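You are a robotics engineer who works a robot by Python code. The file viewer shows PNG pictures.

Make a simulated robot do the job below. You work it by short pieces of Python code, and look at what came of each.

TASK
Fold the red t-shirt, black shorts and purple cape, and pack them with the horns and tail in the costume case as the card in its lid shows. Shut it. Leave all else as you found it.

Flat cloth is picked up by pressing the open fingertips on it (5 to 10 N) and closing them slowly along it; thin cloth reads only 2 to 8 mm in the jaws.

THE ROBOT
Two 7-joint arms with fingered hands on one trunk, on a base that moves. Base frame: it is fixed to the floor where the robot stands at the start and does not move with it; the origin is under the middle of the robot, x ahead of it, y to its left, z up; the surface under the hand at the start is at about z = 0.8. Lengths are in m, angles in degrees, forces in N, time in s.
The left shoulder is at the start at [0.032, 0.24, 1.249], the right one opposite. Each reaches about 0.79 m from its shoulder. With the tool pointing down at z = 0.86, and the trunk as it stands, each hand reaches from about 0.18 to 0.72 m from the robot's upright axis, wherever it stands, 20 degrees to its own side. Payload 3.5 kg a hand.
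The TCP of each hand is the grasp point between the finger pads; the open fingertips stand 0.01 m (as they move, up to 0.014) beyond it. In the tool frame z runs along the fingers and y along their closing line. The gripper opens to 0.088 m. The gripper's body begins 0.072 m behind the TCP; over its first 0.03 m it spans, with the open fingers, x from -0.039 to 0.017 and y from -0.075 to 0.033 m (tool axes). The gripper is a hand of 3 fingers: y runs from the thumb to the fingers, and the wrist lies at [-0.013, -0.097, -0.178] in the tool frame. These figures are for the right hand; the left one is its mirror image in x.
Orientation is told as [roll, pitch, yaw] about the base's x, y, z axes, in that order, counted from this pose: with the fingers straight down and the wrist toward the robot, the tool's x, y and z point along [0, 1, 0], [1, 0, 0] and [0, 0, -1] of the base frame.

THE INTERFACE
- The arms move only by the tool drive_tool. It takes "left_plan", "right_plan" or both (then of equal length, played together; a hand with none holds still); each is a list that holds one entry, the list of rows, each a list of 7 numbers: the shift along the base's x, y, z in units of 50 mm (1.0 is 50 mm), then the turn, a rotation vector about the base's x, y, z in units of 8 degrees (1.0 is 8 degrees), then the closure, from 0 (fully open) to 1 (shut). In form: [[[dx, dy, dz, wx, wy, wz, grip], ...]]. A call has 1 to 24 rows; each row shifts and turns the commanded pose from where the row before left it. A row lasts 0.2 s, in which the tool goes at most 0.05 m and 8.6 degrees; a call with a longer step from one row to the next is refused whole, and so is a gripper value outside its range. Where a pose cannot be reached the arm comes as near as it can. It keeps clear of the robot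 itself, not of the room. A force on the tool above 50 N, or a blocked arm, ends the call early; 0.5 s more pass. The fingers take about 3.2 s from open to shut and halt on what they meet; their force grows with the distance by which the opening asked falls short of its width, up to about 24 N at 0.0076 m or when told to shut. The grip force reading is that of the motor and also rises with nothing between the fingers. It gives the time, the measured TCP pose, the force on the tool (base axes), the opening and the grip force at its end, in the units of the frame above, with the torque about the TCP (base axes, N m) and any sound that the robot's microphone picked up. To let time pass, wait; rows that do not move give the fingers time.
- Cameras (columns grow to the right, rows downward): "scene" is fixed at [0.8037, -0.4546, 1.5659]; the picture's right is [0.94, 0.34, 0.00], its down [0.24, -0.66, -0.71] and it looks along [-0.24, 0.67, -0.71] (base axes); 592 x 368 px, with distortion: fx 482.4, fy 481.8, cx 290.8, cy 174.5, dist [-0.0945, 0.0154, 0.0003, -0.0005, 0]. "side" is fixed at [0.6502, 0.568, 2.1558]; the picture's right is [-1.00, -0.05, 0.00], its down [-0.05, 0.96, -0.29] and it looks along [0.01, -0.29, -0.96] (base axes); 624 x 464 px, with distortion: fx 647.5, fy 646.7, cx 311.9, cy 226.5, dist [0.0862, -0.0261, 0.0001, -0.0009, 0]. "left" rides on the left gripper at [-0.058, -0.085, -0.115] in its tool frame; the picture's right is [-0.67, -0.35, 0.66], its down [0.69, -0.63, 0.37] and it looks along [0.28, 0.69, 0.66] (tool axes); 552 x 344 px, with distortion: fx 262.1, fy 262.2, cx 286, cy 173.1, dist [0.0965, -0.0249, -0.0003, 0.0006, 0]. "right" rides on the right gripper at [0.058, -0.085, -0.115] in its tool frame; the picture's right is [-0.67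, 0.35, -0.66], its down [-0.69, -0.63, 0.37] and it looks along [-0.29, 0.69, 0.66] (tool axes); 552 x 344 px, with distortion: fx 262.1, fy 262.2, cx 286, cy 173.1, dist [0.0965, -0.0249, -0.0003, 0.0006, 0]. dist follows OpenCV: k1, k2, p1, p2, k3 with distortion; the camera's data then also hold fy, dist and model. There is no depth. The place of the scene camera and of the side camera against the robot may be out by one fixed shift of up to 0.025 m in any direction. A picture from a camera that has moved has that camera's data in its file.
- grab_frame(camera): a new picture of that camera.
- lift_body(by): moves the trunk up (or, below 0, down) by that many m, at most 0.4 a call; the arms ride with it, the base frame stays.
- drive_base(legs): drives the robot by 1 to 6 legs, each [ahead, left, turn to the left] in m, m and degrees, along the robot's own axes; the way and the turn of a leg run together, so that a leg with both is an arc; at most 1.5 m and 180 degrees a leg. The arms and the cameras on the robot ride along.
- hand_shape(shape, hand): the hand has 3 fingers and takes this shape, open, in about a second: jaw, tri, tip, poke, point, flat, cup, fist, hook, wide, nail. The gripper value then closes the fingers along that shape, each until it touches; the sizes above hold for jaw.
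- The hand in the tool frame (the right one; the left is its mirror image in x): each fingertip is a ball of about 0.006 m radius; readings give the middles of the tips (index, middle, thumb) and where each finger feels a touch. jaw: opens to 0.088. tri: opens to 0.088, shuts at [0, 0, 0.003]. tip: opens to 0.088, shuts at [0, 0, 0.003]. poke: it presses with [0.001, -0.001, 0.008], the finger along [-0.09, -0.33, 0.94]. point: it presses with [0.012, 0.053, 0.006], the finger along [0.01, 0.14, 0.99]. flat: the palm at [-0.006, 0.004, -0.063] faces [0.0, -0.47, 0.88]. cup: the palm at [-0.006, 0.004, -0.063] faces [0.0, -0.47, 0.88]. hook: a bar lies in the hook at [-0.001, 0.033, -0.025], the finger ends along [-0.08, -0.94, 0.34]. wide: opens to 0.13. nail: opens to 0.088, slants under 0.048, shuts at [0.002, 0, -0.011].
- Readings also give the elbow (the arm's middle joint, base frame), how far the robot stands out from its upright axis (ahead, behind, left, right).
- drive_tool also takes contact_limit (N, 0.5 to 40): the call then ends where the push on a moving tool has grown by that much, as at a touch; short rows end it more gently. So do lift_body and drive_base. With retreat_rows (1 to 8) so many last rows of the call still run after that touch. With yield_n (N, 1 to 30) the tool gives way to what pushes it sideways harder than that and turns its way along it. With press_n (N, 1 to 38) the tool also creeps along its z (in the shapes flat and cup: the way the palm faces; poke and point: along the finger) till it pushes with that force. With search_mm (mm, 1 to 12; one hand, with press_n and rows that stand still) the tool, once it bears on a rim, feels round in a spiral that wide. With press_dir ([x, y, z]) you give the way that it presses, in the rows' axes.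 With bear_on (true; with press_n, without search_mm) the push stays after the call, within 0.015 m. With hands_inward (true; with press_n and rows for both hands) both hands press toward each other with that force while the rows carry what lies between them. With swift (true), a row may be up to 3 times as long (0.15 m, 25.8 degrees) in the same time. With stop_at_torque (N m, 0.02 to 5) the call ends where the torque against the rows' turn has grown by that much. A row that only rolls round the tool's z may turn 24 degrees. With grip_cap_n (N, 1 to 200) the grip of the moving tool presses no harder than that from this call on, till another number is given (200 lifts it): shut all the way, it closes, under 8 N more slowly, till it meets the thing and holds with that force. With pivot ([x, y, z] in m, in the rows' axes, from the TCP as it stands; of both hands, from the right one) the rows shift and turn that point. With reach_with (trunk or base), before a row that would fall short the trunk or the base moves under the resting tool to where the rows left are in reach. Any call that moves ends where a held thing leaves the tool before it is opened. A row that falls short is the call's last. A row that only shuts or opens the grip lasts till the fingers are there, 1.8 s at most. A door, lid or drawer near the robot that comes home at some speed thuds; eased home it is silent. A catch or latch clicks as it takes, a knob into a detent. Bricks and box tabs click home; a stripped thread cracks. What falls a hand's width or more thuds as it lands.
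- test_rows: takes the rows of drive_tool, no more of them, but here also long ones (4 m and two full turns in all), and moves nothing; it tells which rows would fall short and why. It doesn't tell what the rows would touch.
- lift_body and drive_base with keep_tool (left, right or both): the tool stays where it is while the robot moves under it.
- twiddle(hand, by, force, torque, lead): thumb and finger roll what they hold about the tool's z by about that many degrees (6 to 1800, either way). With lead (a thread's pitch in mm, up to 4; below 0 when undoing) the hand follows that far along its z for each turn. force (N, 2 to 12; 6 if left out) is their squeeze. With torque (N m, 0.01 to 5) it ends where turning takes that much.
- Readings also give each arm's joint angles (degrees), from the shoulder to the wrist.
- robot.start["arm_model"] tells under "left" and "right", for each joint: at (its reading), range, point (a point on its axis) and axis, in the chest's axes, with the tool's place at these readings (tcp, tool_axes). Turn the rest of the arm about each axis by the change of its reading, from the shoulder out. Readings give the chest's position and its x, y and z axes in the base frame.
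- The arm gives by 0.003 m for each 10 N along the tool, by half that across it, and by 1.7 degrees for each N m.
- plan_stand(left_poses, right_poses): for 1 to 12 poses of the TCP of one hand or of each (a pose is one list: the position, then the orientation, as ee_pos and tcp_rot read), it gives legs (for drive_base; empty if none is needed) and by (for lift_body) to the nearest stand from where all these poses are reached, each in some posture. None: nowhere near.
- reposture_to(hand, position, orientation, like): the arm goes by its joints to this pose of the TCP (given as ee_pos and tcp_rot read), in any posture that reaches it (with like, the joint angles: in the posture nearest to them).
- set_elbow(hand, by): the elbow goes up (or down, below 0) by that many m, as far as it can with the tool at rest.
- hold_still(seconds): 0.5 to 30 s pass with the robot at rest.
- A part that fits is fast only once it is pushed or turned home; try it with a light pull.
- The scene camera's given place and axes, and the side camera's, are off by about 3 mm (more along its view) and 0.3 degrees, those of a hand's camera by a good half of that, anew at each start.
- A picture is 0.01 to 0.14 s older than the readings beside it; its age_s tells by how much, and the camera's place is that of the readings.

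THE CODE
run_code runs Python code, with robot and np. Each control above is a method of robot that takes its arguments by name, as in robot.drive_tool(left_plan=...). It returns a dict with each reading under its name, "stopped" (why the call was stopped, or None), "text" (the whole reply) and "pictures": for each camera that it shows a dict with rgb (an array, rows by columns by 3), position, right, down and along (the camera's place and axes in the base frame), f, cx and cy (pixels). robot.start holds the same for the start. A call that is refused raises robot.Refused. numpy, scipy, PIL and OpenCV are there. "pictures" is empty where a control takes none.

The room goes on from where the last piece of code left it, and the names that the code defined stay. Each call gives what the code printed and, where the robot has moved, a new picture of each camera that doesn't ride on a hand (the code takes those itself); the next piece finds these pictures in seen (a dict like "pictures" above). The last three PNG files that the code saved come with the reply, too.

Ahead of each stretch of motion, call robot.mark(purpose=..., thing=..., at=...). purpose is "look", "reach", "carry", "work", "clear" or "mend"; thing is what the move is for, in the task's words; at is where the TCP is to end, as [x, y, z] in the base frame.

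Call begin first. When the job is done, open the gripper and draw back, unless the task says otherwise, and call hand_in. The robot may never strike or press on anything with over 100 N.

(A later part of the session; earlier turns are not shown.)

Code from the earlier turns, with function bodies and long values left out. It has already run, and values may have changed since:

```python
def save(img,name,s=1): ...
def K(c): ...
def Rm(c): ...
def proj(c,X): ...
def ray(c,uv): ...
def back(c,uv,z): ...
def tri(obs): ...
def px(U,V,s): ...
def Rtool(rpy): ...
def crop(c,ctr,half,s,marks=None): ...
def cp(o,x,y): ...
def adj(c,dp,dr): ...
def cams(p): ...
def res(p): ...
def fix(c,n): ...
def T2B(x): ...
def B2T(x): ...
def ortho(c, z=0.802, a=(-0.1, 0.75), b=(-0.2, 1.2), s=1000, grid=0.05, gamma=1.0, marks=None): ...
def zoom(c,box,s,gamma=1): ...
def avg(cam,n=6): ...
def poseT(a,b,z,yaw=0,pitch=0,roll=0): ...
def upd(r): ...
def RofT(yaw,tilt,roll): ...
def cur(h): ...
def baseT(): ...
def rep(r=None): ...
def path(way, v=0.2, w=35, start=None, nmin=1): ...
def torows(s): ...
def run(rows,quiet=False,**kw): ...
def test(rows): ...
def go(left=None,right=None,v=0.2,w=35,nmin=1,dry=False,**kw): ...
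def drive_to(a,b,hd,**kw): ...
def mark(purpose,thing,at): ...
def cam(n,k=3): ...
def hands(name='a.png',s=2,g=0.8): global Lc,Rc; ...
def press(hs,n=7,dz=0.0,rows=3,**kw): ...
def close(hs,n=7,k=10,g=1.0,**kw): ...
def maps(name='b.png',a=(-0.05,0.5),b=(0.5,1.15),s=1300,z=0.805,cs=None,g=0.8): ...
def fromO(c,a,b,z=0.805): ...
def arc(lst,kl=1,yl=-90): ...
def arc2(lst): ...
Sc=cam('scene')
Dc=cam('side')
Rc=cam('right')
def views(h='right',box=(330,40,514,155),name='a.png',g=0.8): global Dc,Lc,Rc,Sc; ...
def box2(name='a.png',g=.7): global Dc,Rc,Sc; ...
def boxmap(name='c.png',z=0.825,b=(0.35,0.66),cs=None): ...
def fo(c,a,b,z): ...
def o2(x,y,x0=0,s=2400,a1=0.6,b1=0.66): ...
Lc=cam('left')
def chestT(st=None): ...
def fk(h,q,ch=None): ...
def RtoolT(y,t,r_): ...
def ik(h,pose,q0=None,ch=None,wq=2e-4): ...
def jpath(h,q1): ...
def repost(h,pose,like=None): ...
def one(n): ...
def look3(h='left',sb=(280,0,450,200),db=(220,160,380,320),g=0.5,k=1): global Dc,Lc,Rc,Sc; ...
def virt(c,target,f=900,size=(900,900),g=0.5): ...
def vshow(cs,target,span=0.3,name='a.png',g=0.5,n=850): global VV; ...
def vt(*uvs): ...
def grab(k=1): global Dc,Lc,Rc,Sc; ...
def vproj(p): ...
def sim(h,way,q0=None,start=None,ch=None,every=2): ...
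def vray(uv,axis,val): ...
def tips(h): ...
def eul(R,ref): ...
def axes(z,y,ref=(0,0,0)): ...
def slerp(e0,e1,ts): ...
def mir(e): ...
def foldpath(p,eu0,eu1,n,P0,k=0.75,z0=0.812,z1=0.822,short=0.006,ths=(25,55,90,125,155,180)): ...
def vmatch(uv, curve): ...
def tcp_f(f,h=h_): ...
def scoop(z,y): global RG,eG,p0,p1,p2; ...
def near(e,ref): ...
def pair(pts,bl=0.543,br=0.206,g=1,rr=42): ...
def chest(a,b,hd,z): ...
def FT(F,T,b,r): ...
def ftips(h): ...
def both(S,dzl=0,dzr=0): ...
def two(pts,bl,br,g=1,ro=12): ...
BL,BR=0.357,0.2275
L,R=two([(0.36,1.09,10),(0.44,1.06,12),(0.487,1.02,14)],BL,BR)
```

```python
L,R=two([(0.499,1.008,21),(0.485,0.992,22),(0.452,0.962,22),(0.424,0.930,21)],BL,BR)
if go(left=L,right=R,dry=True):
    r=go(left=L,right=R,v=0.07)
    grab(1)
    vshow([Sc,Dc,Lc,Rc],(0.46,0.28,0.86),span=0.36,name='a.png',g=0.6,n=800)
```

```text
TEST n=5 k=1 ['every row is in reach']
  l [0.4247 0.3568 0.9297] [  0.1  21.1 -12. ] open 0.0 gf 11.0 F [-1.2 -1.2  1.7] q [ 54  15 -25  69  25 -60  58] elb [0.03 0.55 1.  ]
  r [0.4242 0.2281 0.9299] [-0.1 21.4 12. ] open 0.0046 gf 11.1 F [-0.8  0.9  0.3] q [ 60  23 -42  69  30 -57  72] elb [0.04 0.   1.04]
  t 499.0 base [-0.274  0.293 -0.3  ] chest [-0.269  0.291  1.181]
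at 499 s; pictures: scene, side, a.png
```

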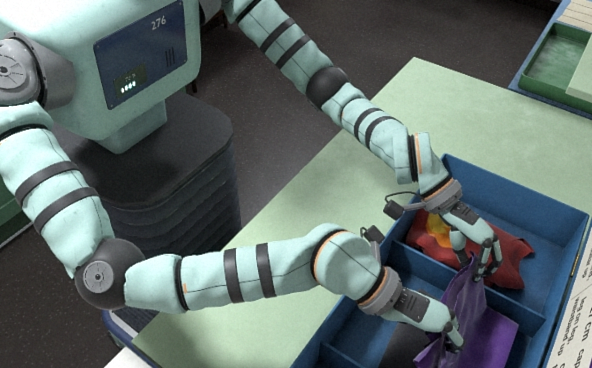

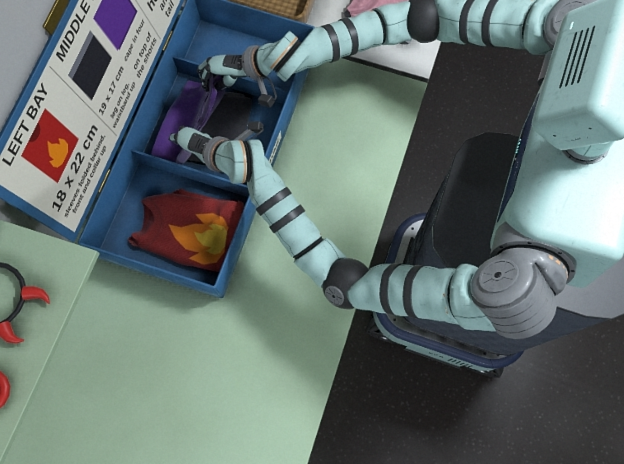

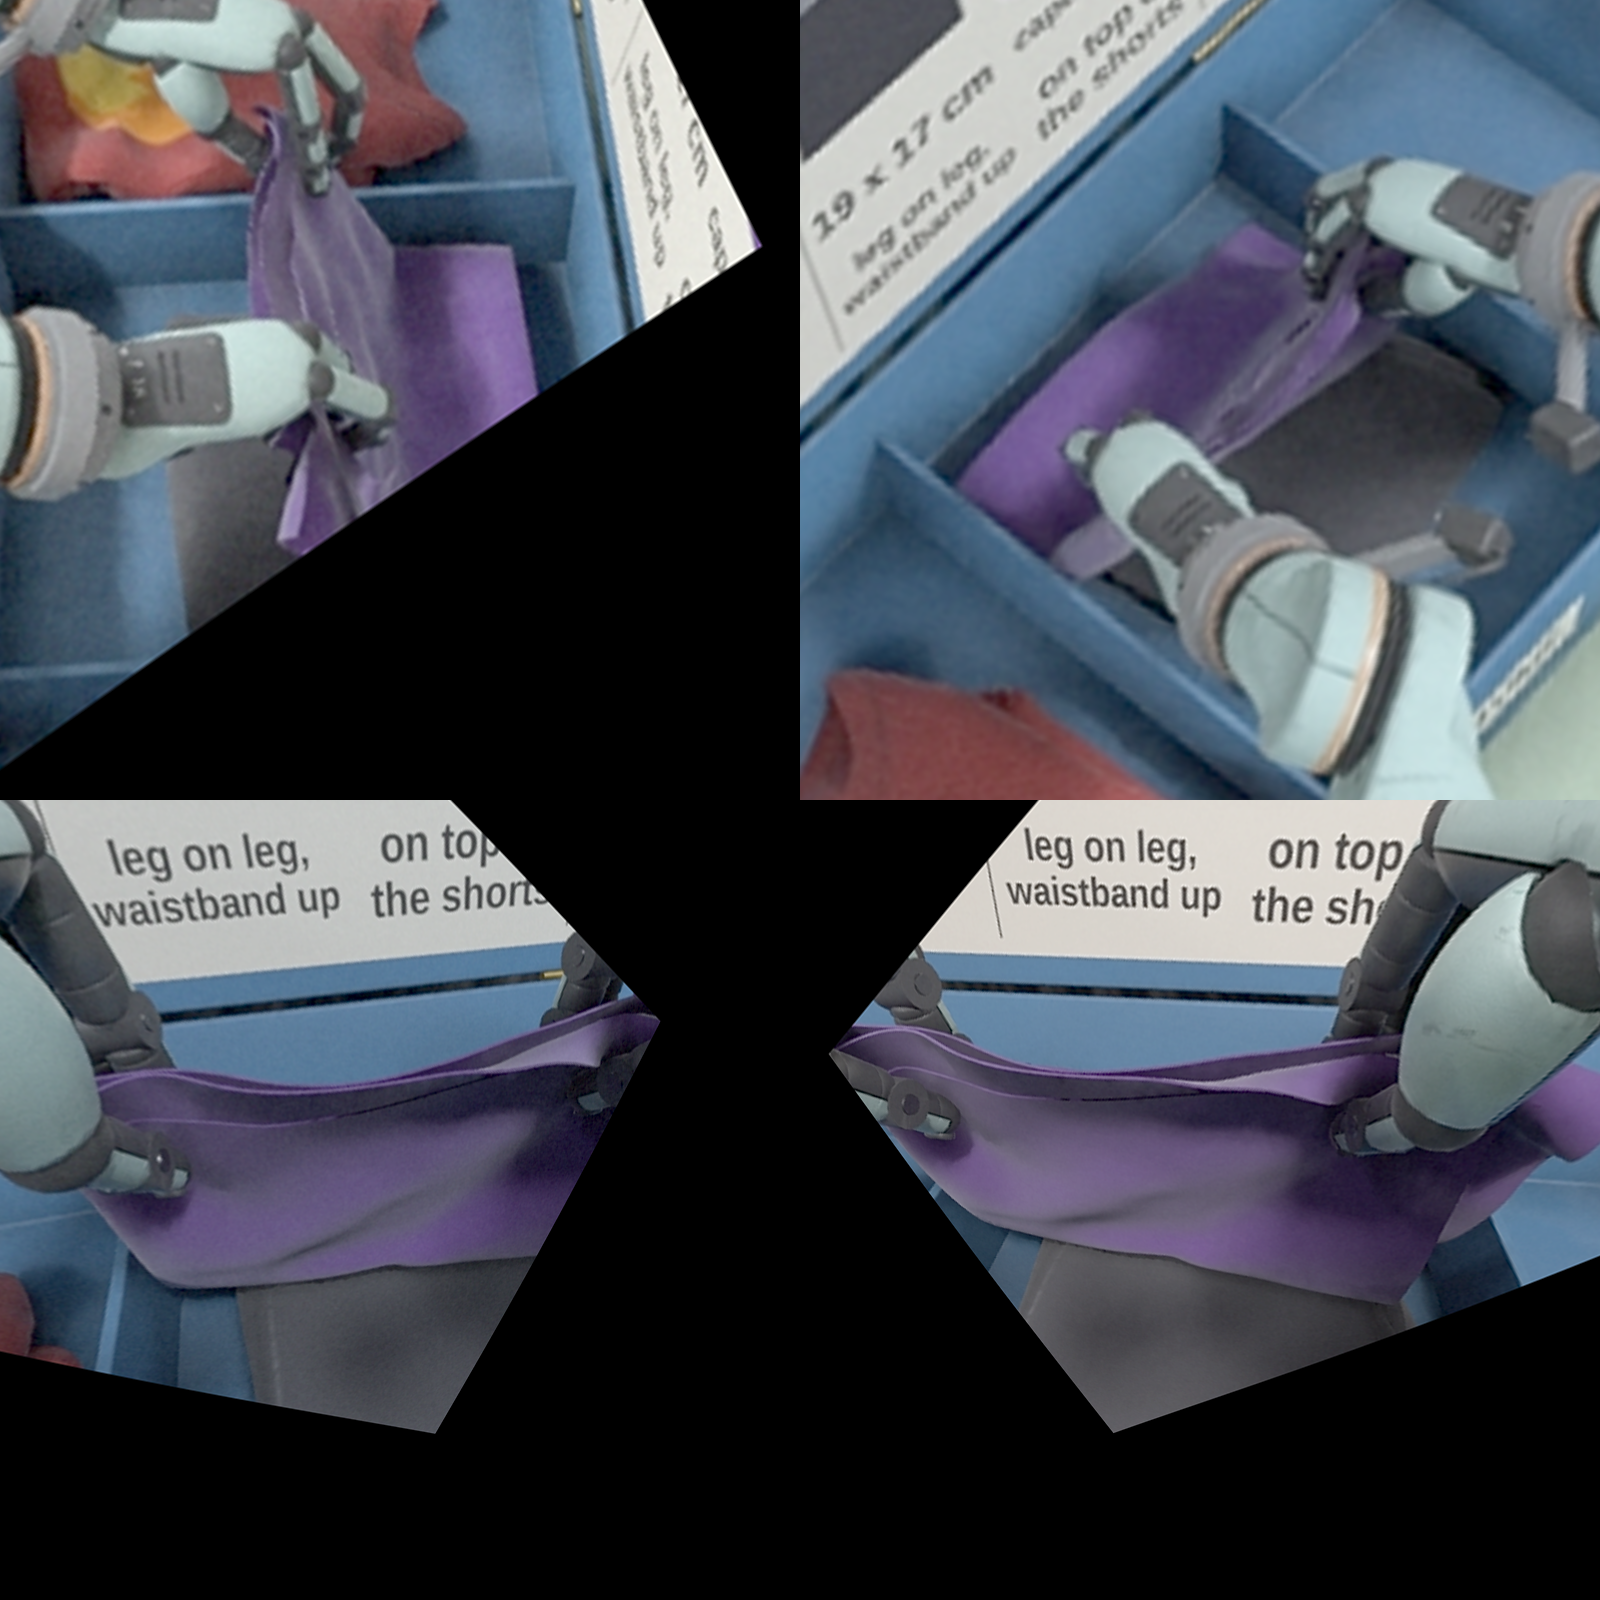

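```python
for uv in ((955,490),(1090,330),(1252,225),(1395,330)): print(vray(uv,2,0.835))
print(vray((515,248),2,0.835))
vt((1395,330),(1400,1300))
vshow([Dc,Rc],(0.46,0.22,0.84),span=0.2,name='a.png',g=0.45,n=850)
```

```text
[0.522  0.3775 0.835 ]
[0.5314 0.2757 0.835 ]
[0.5118 0.1832 0.835 ]
[0.4247 0.1828 0.835 ]
[0.5234 0.3785 0.835 ]
[0.416  0.1974 0.8602] [[np.float64(-2.7), np.float64(5.0)], [np.float64(7.0), np.float64(-2.1)]]
at 499 s; pictures: a.png
```

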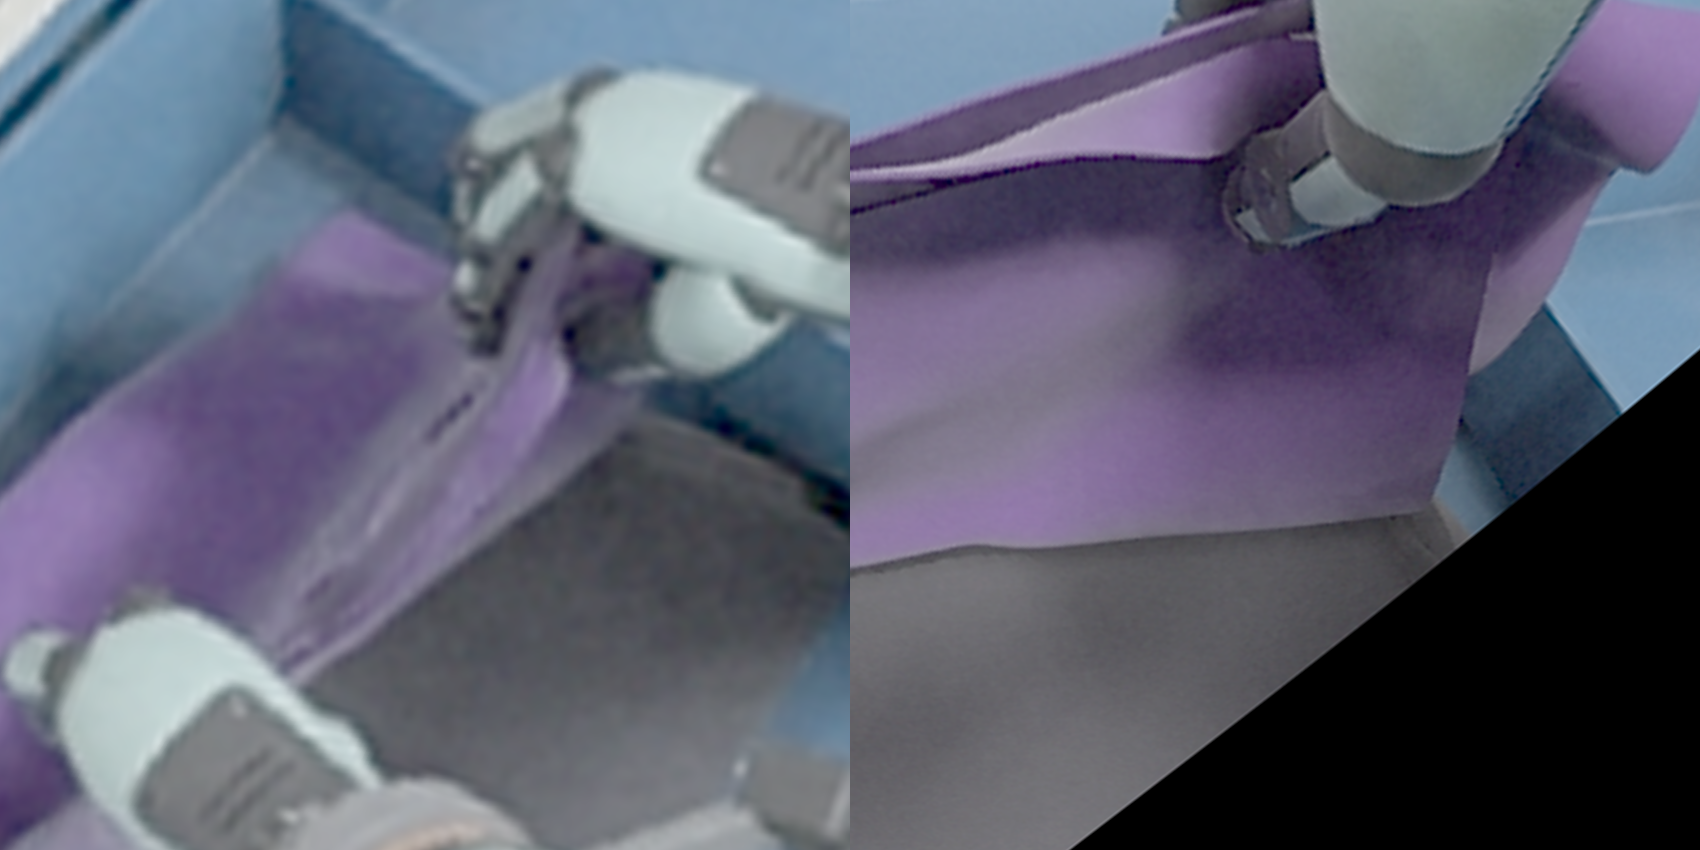

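```python
L,R=two([(0.396,0.895,18),(0.375,0.866,15),(0.364,0.848,12)],BL-0.001,BR)
r=go(left=L,right=R,v=0.06)
grab(1)
vshow([Sc,Dc,Lc,Rc],(0.39,0.28,0.85),span=0.36,name='a.png',g=0.6,n=800)
```

```text
l [0.3631 0.3558 0.8481] [ -0.2  11.9 -12. ] open 0.0 gf 10.7 F [ 0.9 -0.3  3.3] q [ 44  13 -26  75  27 -66  59] elb [-0.01  0.56  0.96]
  r [0.3638 0.2274 0.8486] [-0.1 11.7 11.9] open 0.0046 gf 11.0 F [-0.4  1.2  0. ] q [ 52  24 -44  75  33 -62  75] elb [ 0.01 -0.01  1.  ]
  t 501.5 base [-0.274  0.293 -0.3  ] chest [-0.27   0.291  1.181]
at 502 s; pictures: scene, side, a.png
```

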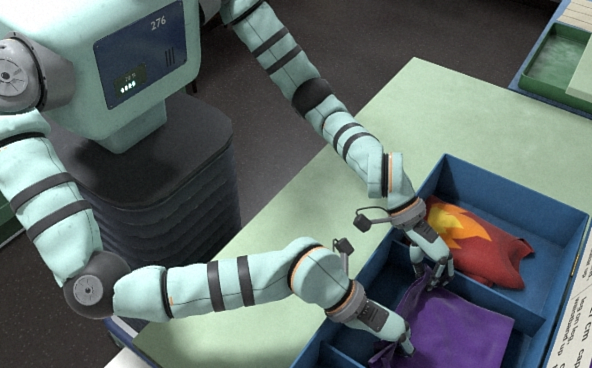

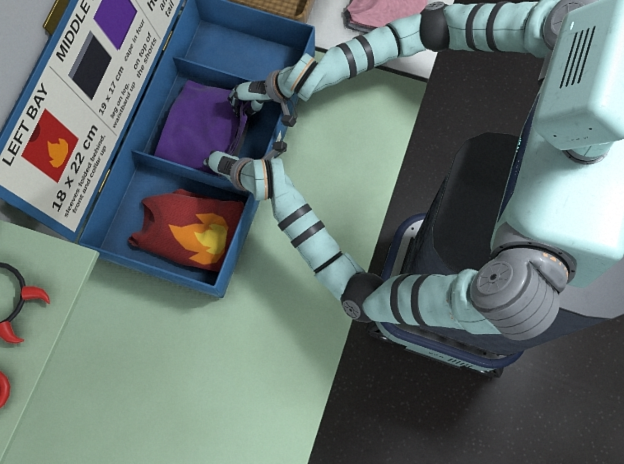

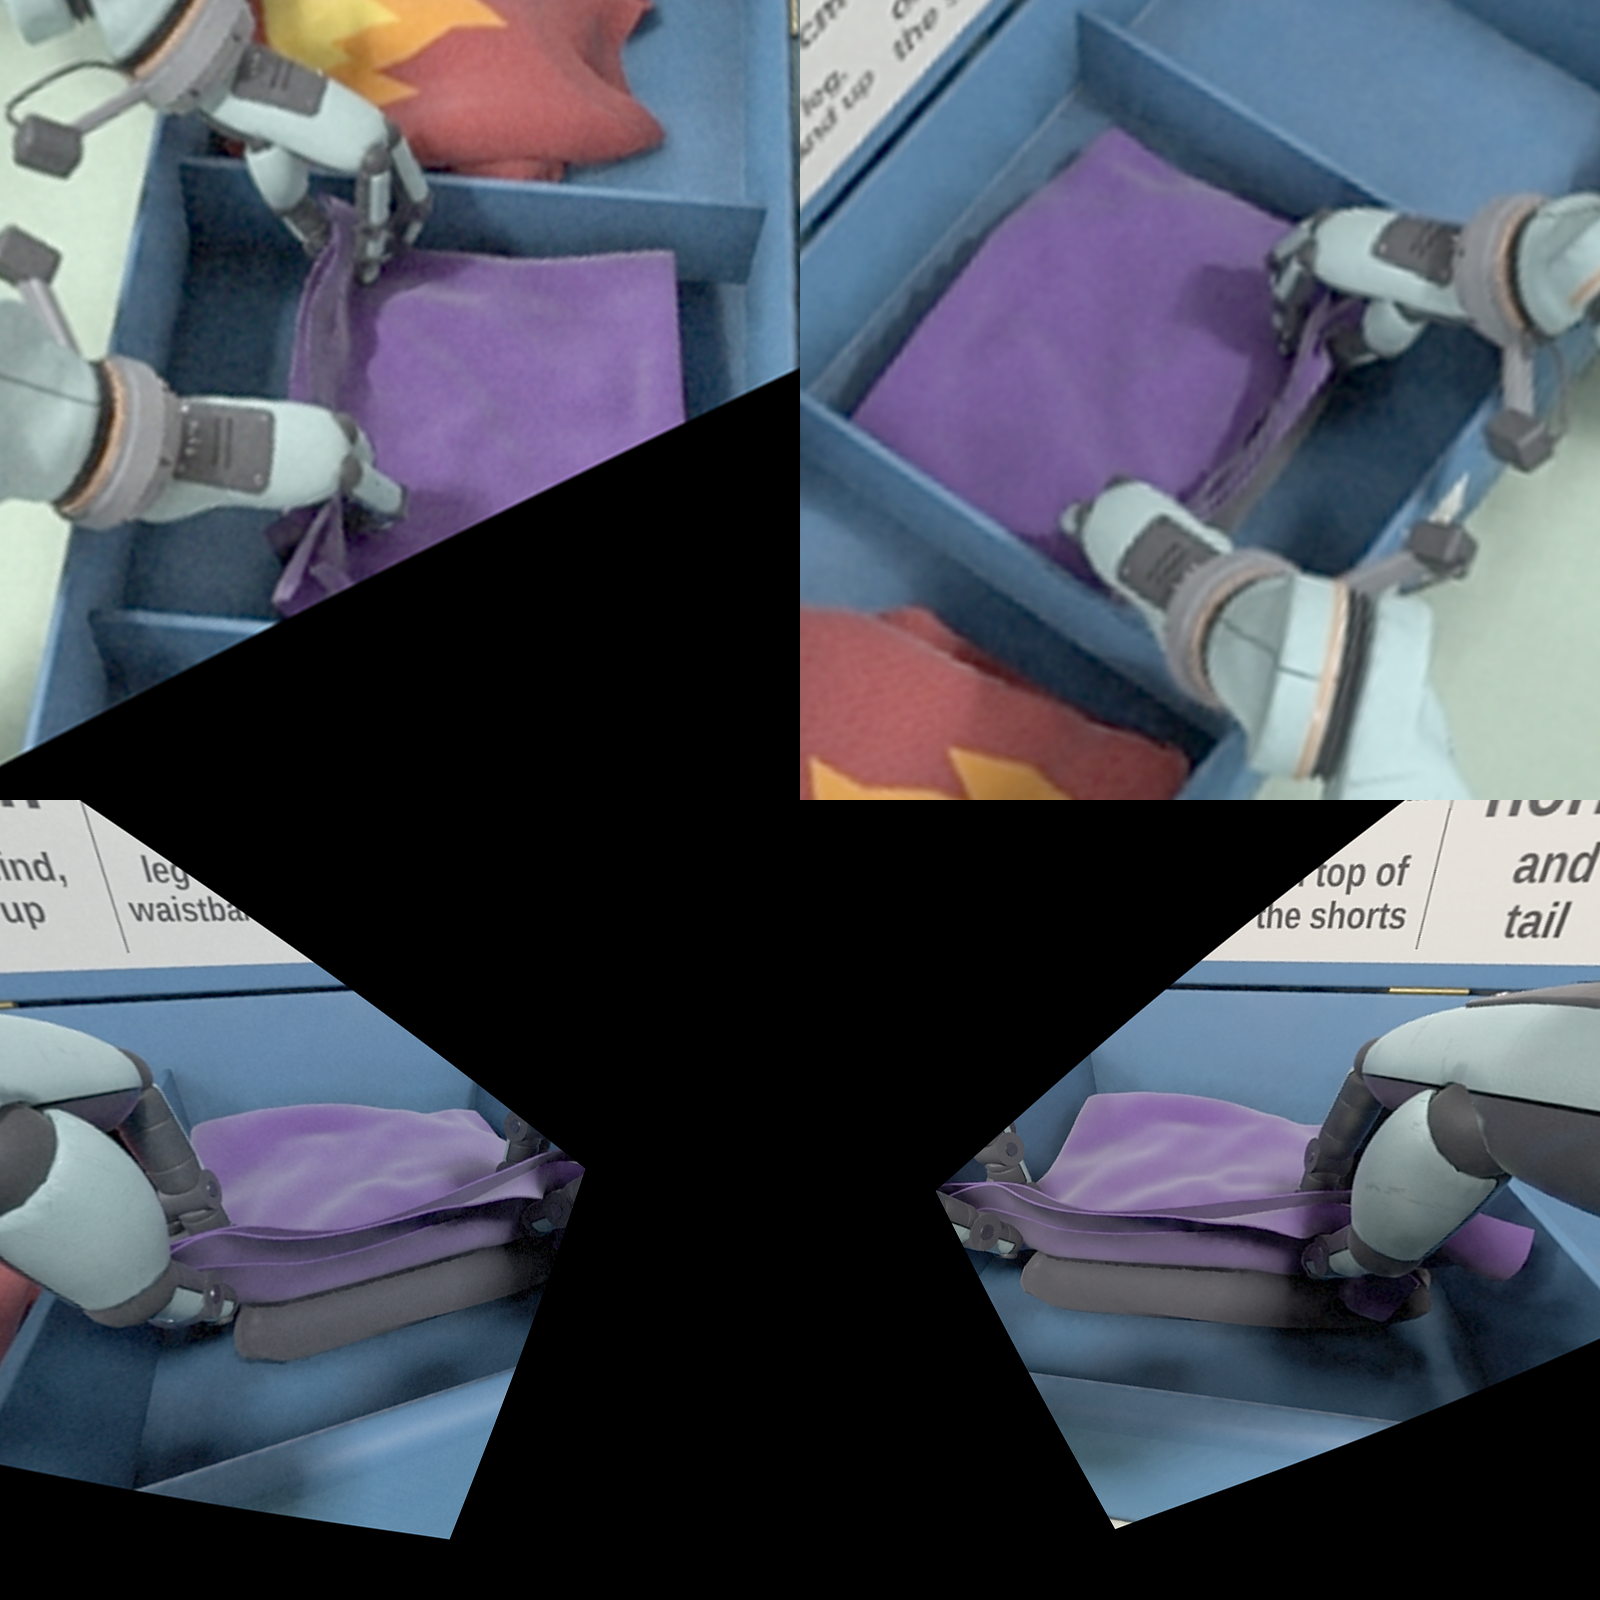

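```python
mark('clear','purple cape',(0.34,0.356,0.97))
L,R=two([(0.352,0.850,6,0.68),(0.338,0.852,-3,0.38)],BL-0.001,BR)
r=go(left=L,right=R,v=0.05,nmin=10)
grab(1)
vshow([Sc,Dc,Lc,Rc],(0.35,0.28,0.84),span=0.32,name='a.png',g=0.55,n=800)
```

```text
l [0.3385 0.3568 0.8524] [ -0.1  -2.6 -12. ] open 0.0524 gf 0.1 F [-0.3  0.4 -0.2] q [ 48  12 -21  74  42 -85  61] elb [-0.    0.54  0.97]
  r [0.3373 0.2275 0.8522] [ 0.2 -3.  12.2] open 0.0529 gf 0.0 F [-0.8  1.3 -0.1] q [ 55  23 -42  74  54 -77  73] elb [ 0.03 -0.01  1.01]
  t 504.0 base [-0.274  0.293 -0.3  ] chest [-0.27   0.291  1.181]
at 504 s; pictures: scene, side, a.png
```

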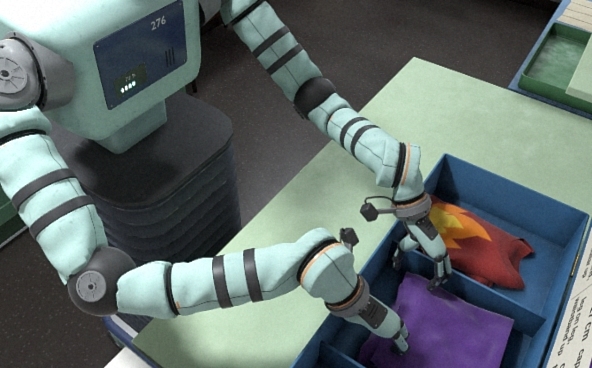

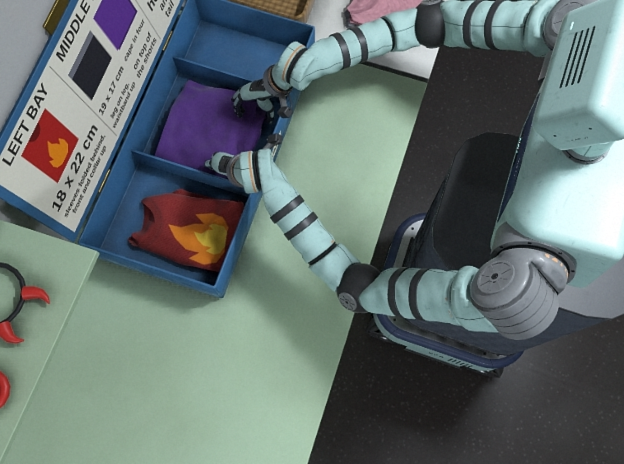

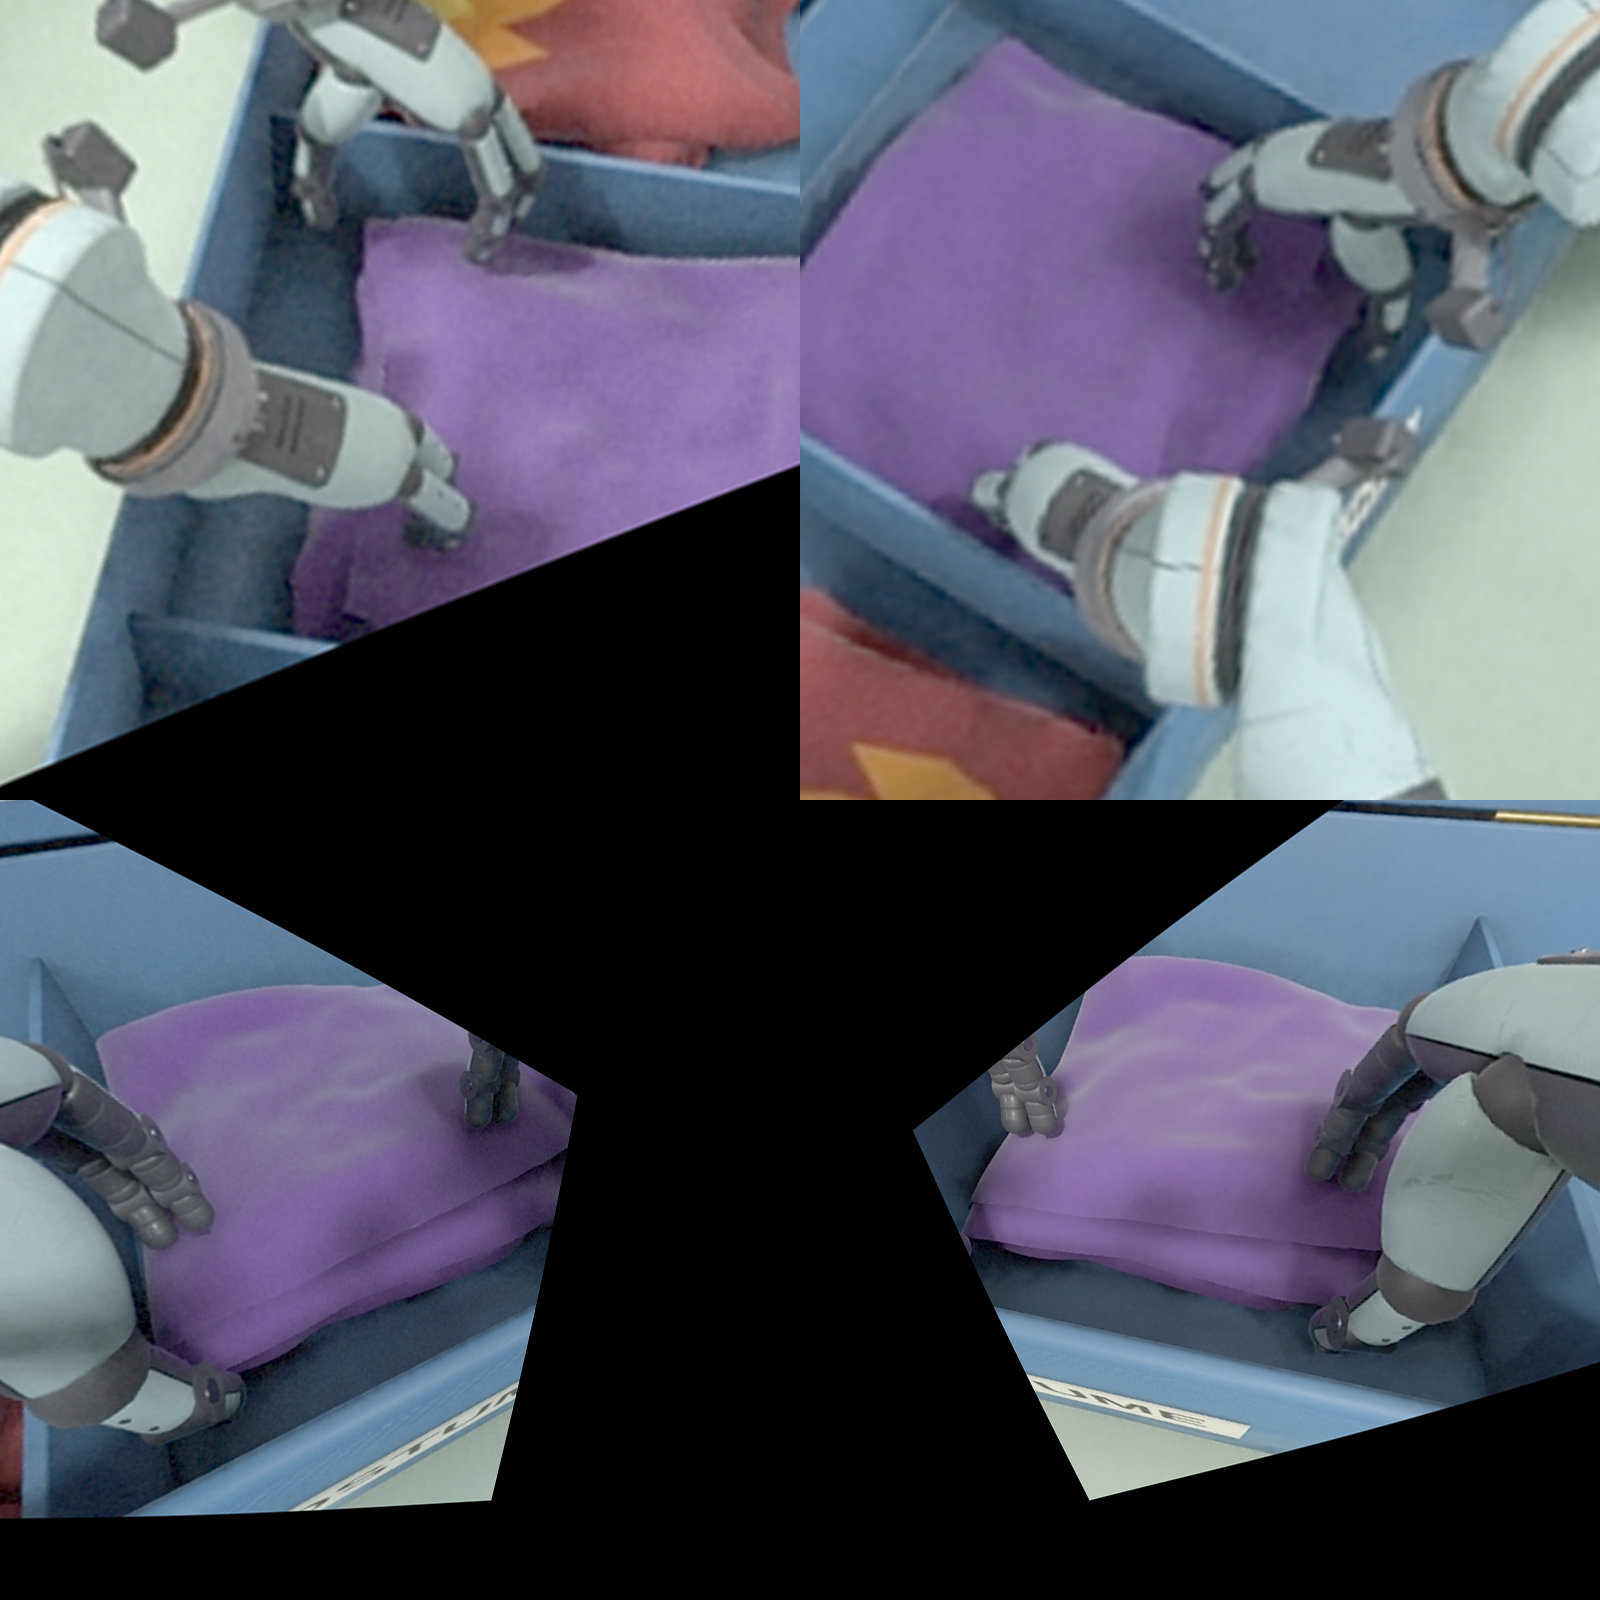

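```python
r=go(left=[(0.340,0.356,0.90,0,-3,-12,0.38),(0.335,0.375,0.96,0,5,-8,0.38),(0.27,0.44,1.10,0,25,0,0.38)],
     right=[(0.340,0.2275,0.90,0,-3,12,0.38),(0.335,0.215,0.96,0,5,8,0.38),(0.27,0.17,1.10,0,25,0,0.38)],v=0.17)
grab(3)
maps('b.png',a=(0.24,0.6),b=(-0.02,0.66),s=1300,z=0.835,cs=(Sc,Dc,Lc,Rc),g=0.6)
vshow([Sc,Dc,Lc,Rc],(0.39,0.50,0.83),span=0.32,name='a.png',g=0.6,n=800)
```

```text
l [0.2696 0.4395 1.1005] [ 0.2 24.8 -0.1] open 0.0527 gf 0.1 F [1.5 1.4 0.2] q [  48   19  -12  123   48 -126   73] elb [0.01 0.59 0.99]
  r [0.27   0.1695 1.1002] [-0.3 25.2  0.1] open 0.0532 gf 0.0 F [ 0.8  1.8 -0.6] q [  60   39  -33  121   58 -120   97] elb [ 0.03 -0.08  1.07]
  t 506.5 base [-0.274  0.293 -0.3  ] chest [-0.27   0.291  1.181]
at 506 s; pictures: scene, side, b.png, a.png
```

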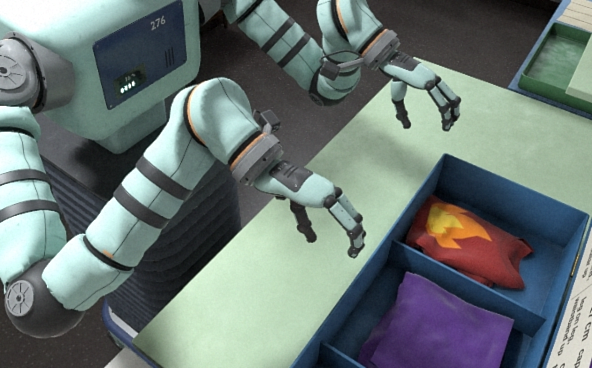

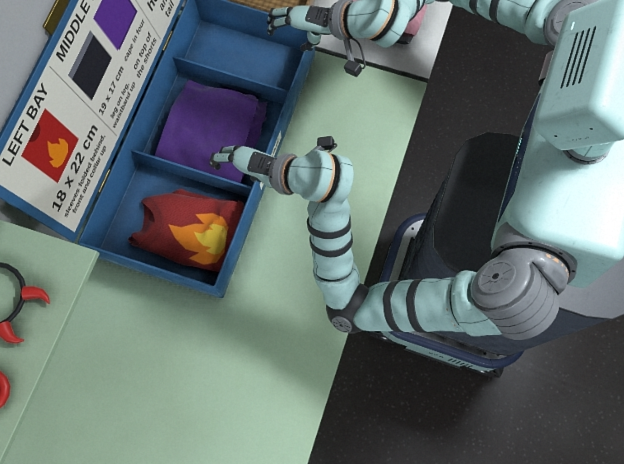

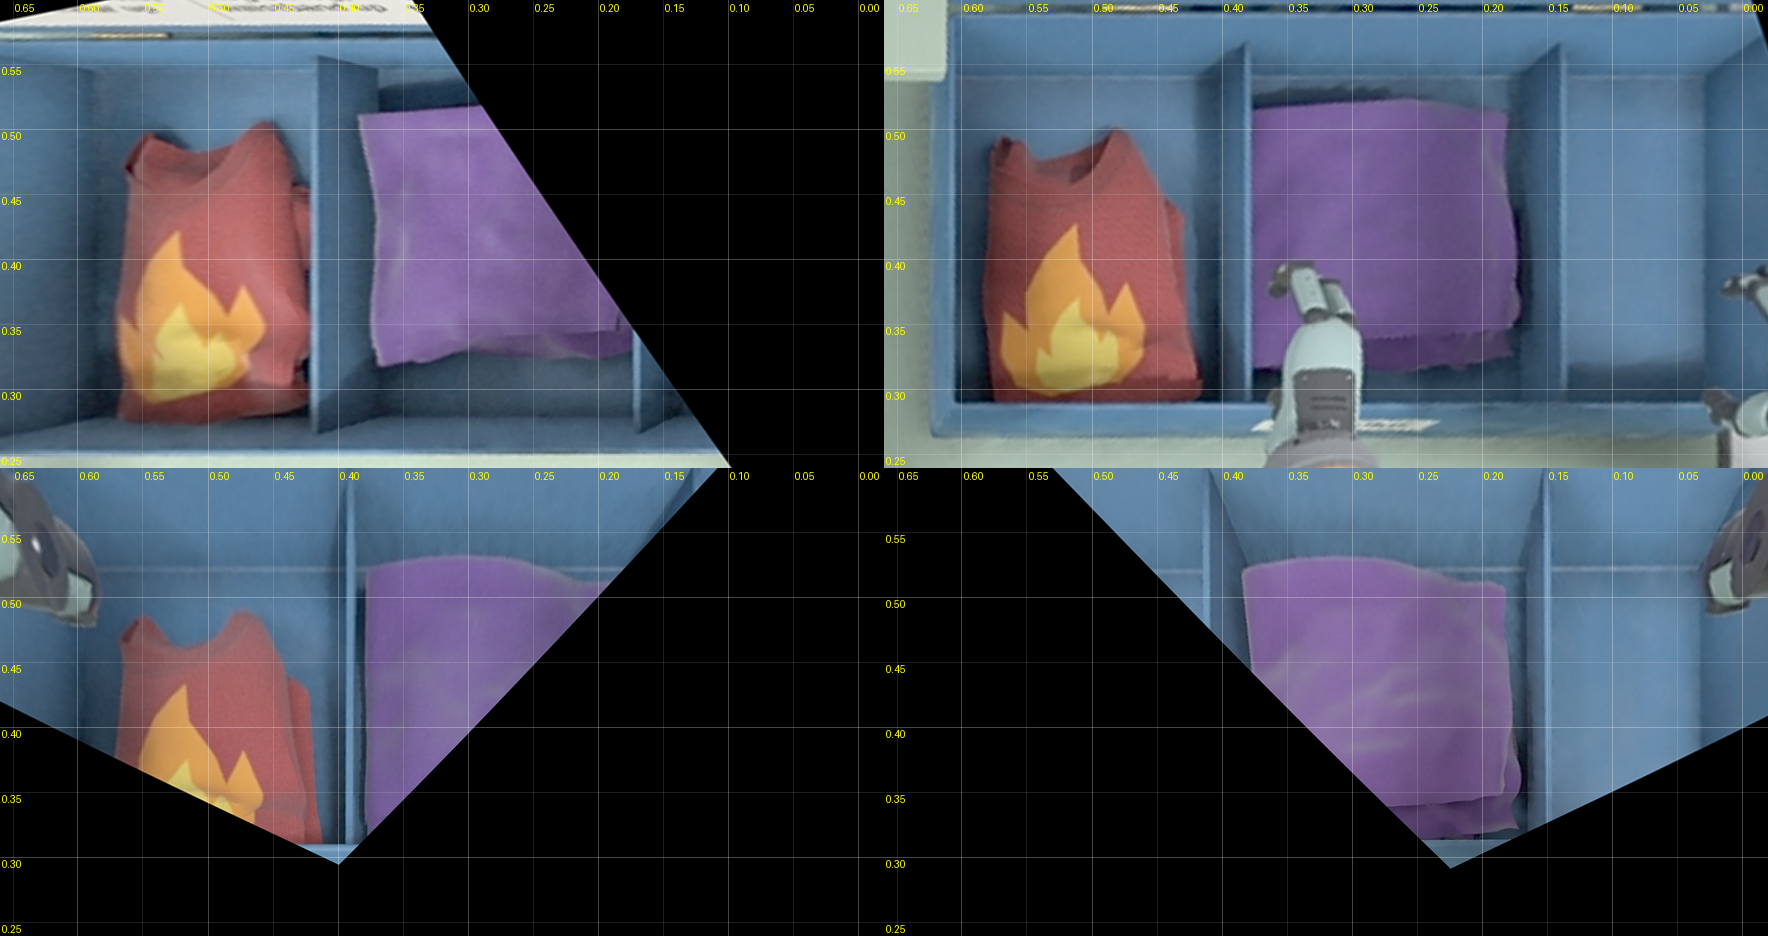

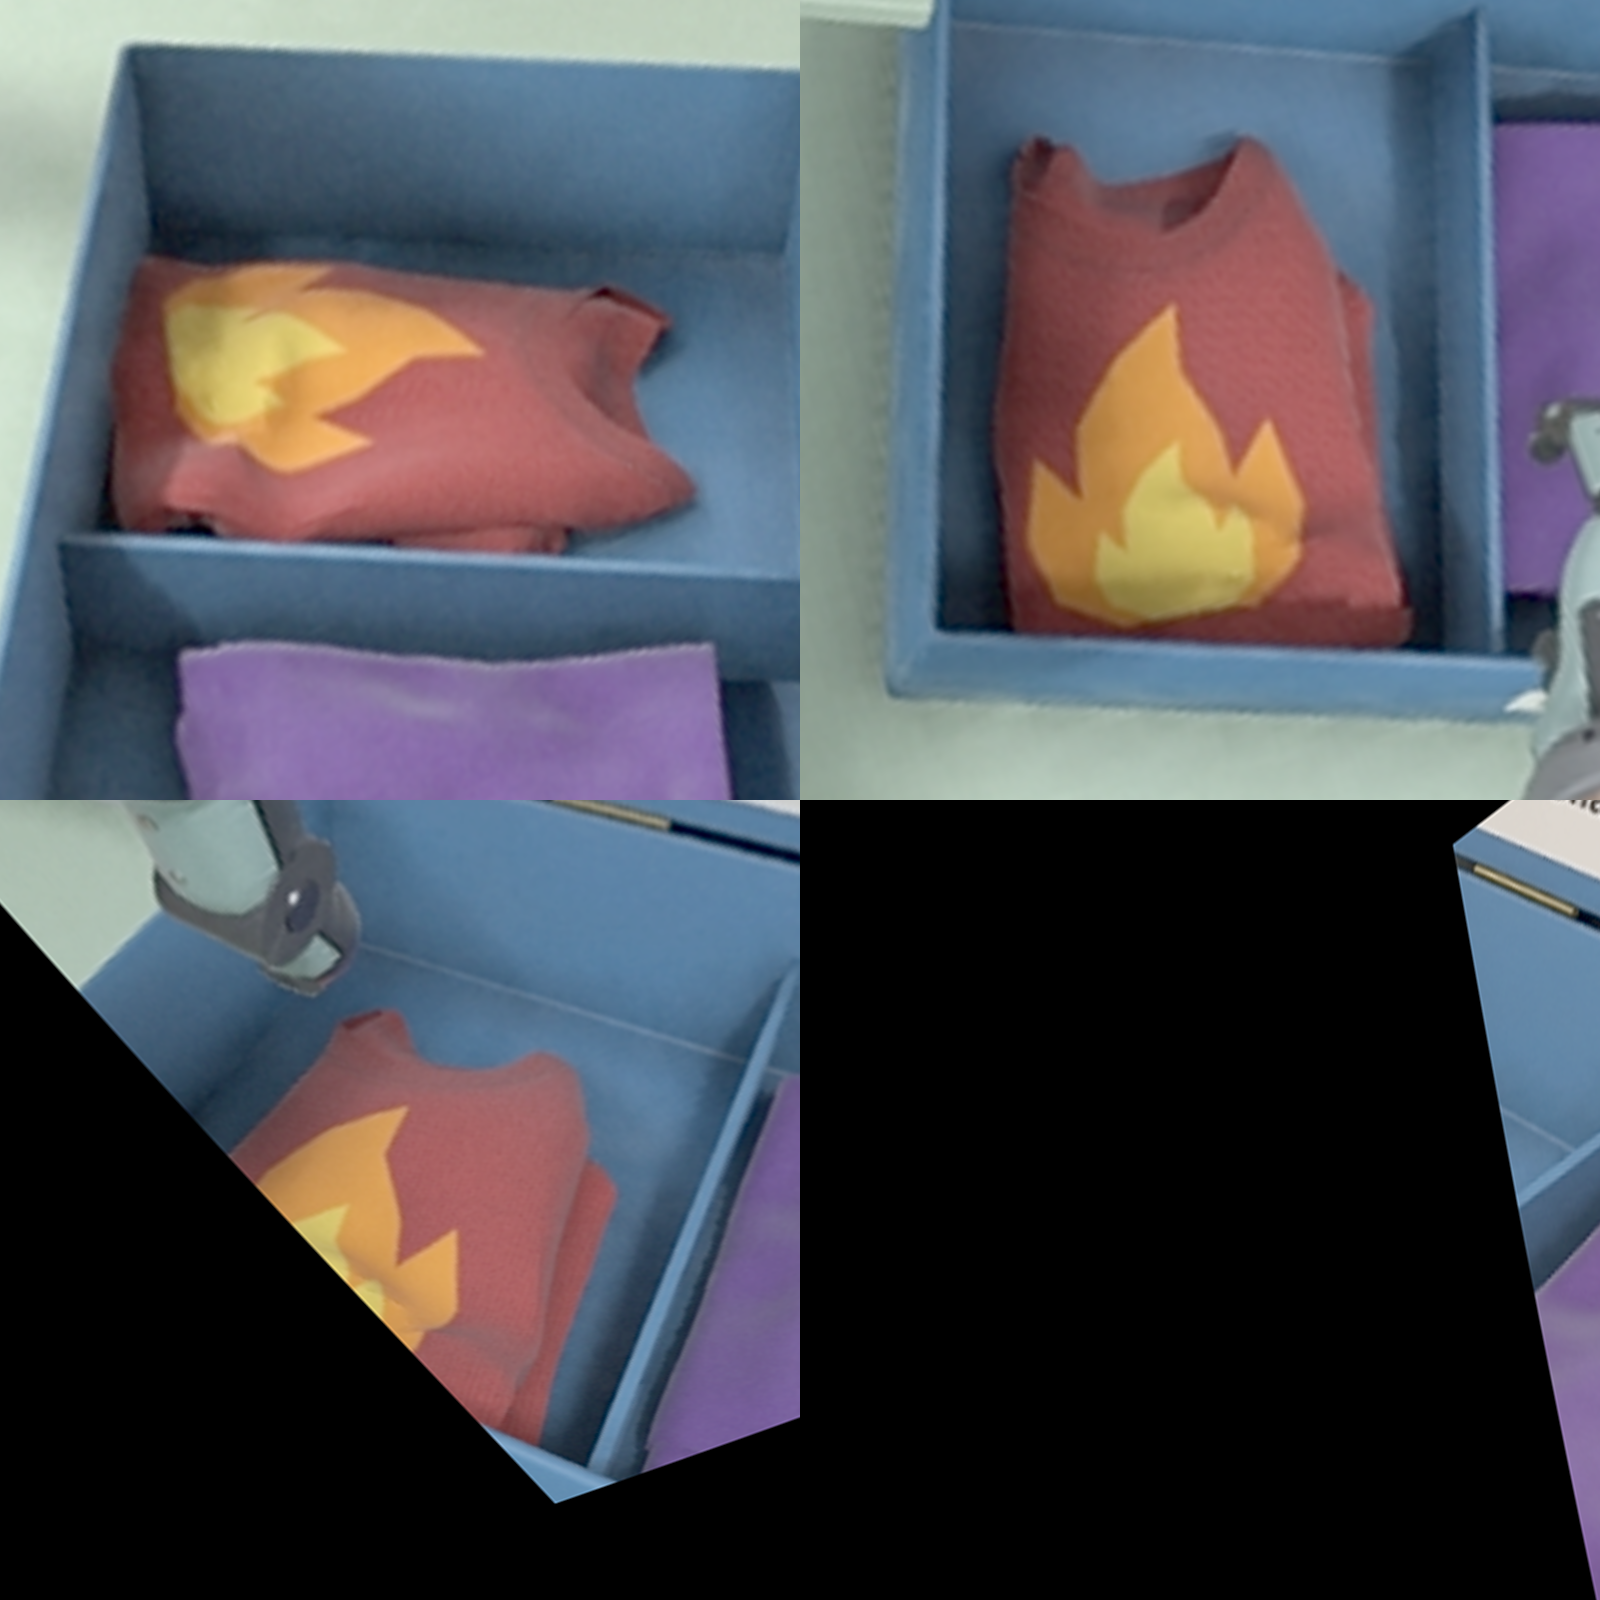

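```python
print('flame tip');vt((483,352),(1172,305),(408,1106))
print('right tip');vt((372,442),(1270,421),(456,1231))
print('yellow tip');vt((345,350),(1174,445),(347,1207))
print('left tip');vt((330,268),(1034,458))
print('notch R');vt((318,418),(1235,480),(400,1265))
print('sh R');vt((693,487),(1248,137),(545,1052))
print('sh L');vt((668,318),(1060,147),(398,1012))
print('hem R');vt((570,530),(1342,272),(592,1160))
print('flame bottom');vt((170,350),(1135,625))
print('ridge');vt((168,497),(1400,607),(500,1418))
```

```text
flame tip
[0.4235 0.5138 0.8459] [[np.float64(3.1), np.float64(-0.4)], [np.float64(3.0), np.float64(1.3)], [np.float64(-3.1), np.float64(0.8)]]
right tip
[0.3812 0.4723 0.8358] [[np.float64(0.9), np.float64(0.0)], [np.float64(0.8), np.float64(0.6)], [np.float64(-0.9), np.float64(-0.0)]]
yellow tip
[0.3674 0.5128 0.8438] [[np.float64(0.7), np.float64(0.5)], [np.float64(1.9), np.float64(-1.0)], [np.float64(-2.8), np.float64(0.7)]]
left tip
[0.3585 0.5675 0.8358] [[np.float64(4.9), np.float64(-1.6)], [np.float64(1.4), np.float64(5.3)]]
notch R
[0.3582 0.4858 0.833 ] [[np.float64(-0.5), np.float64(0.0)], [np.float64(1.5), np.float64(-2.9)], [np.float64(-2.3), np.float64(1.9)]]
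sh R
[0.5084 0.478  0.8154] [[np.float64(1.5), np.float64(-7.0)], [np.float64(-4.0), np.float64(0.4)], [np.float64(7.0), np.float64(5.0)]]
sh L
[0.497  0.5554 0.8237] [[np.float64(-2.3), np.float64(4.8)], [np.float64(3.8), np.float64(-4.3)], [np.float64(-6.1), np.float64(-1.7)]]
hem R
[0.4541 0.4401 0.8216] [[np.float64(-13.7), np.float64(8.5)], [np.float64(-4.3), np.float64(-8.2)], [np.float64(0.4), np.float64(-6.4)]]
flame bottom
[0.2958 0.5249 0.8269] [[np.float64(4.3), np.float64(-1.3)], [np.float64(1.4), np.float64(4.5)]]
ridge
[0.3061 0.4249 0.8527] [[np.float64(-4.7), np.float64(2.0)], [np.float64(-0.4), np.float64(-4.8)], [np.float64(-1.8), np.float64(-0.3)]]
at 506 s; pictures: none, as the robot has not moved
```

```python
vshow([Dc,Lc],(0.51,0.83,1.12),span=0.36,name='a.png',g=0.7,n=850)
hands('b.png',2,0.8)
```

```text
at 506 s; pictures: a.png, b.png
```

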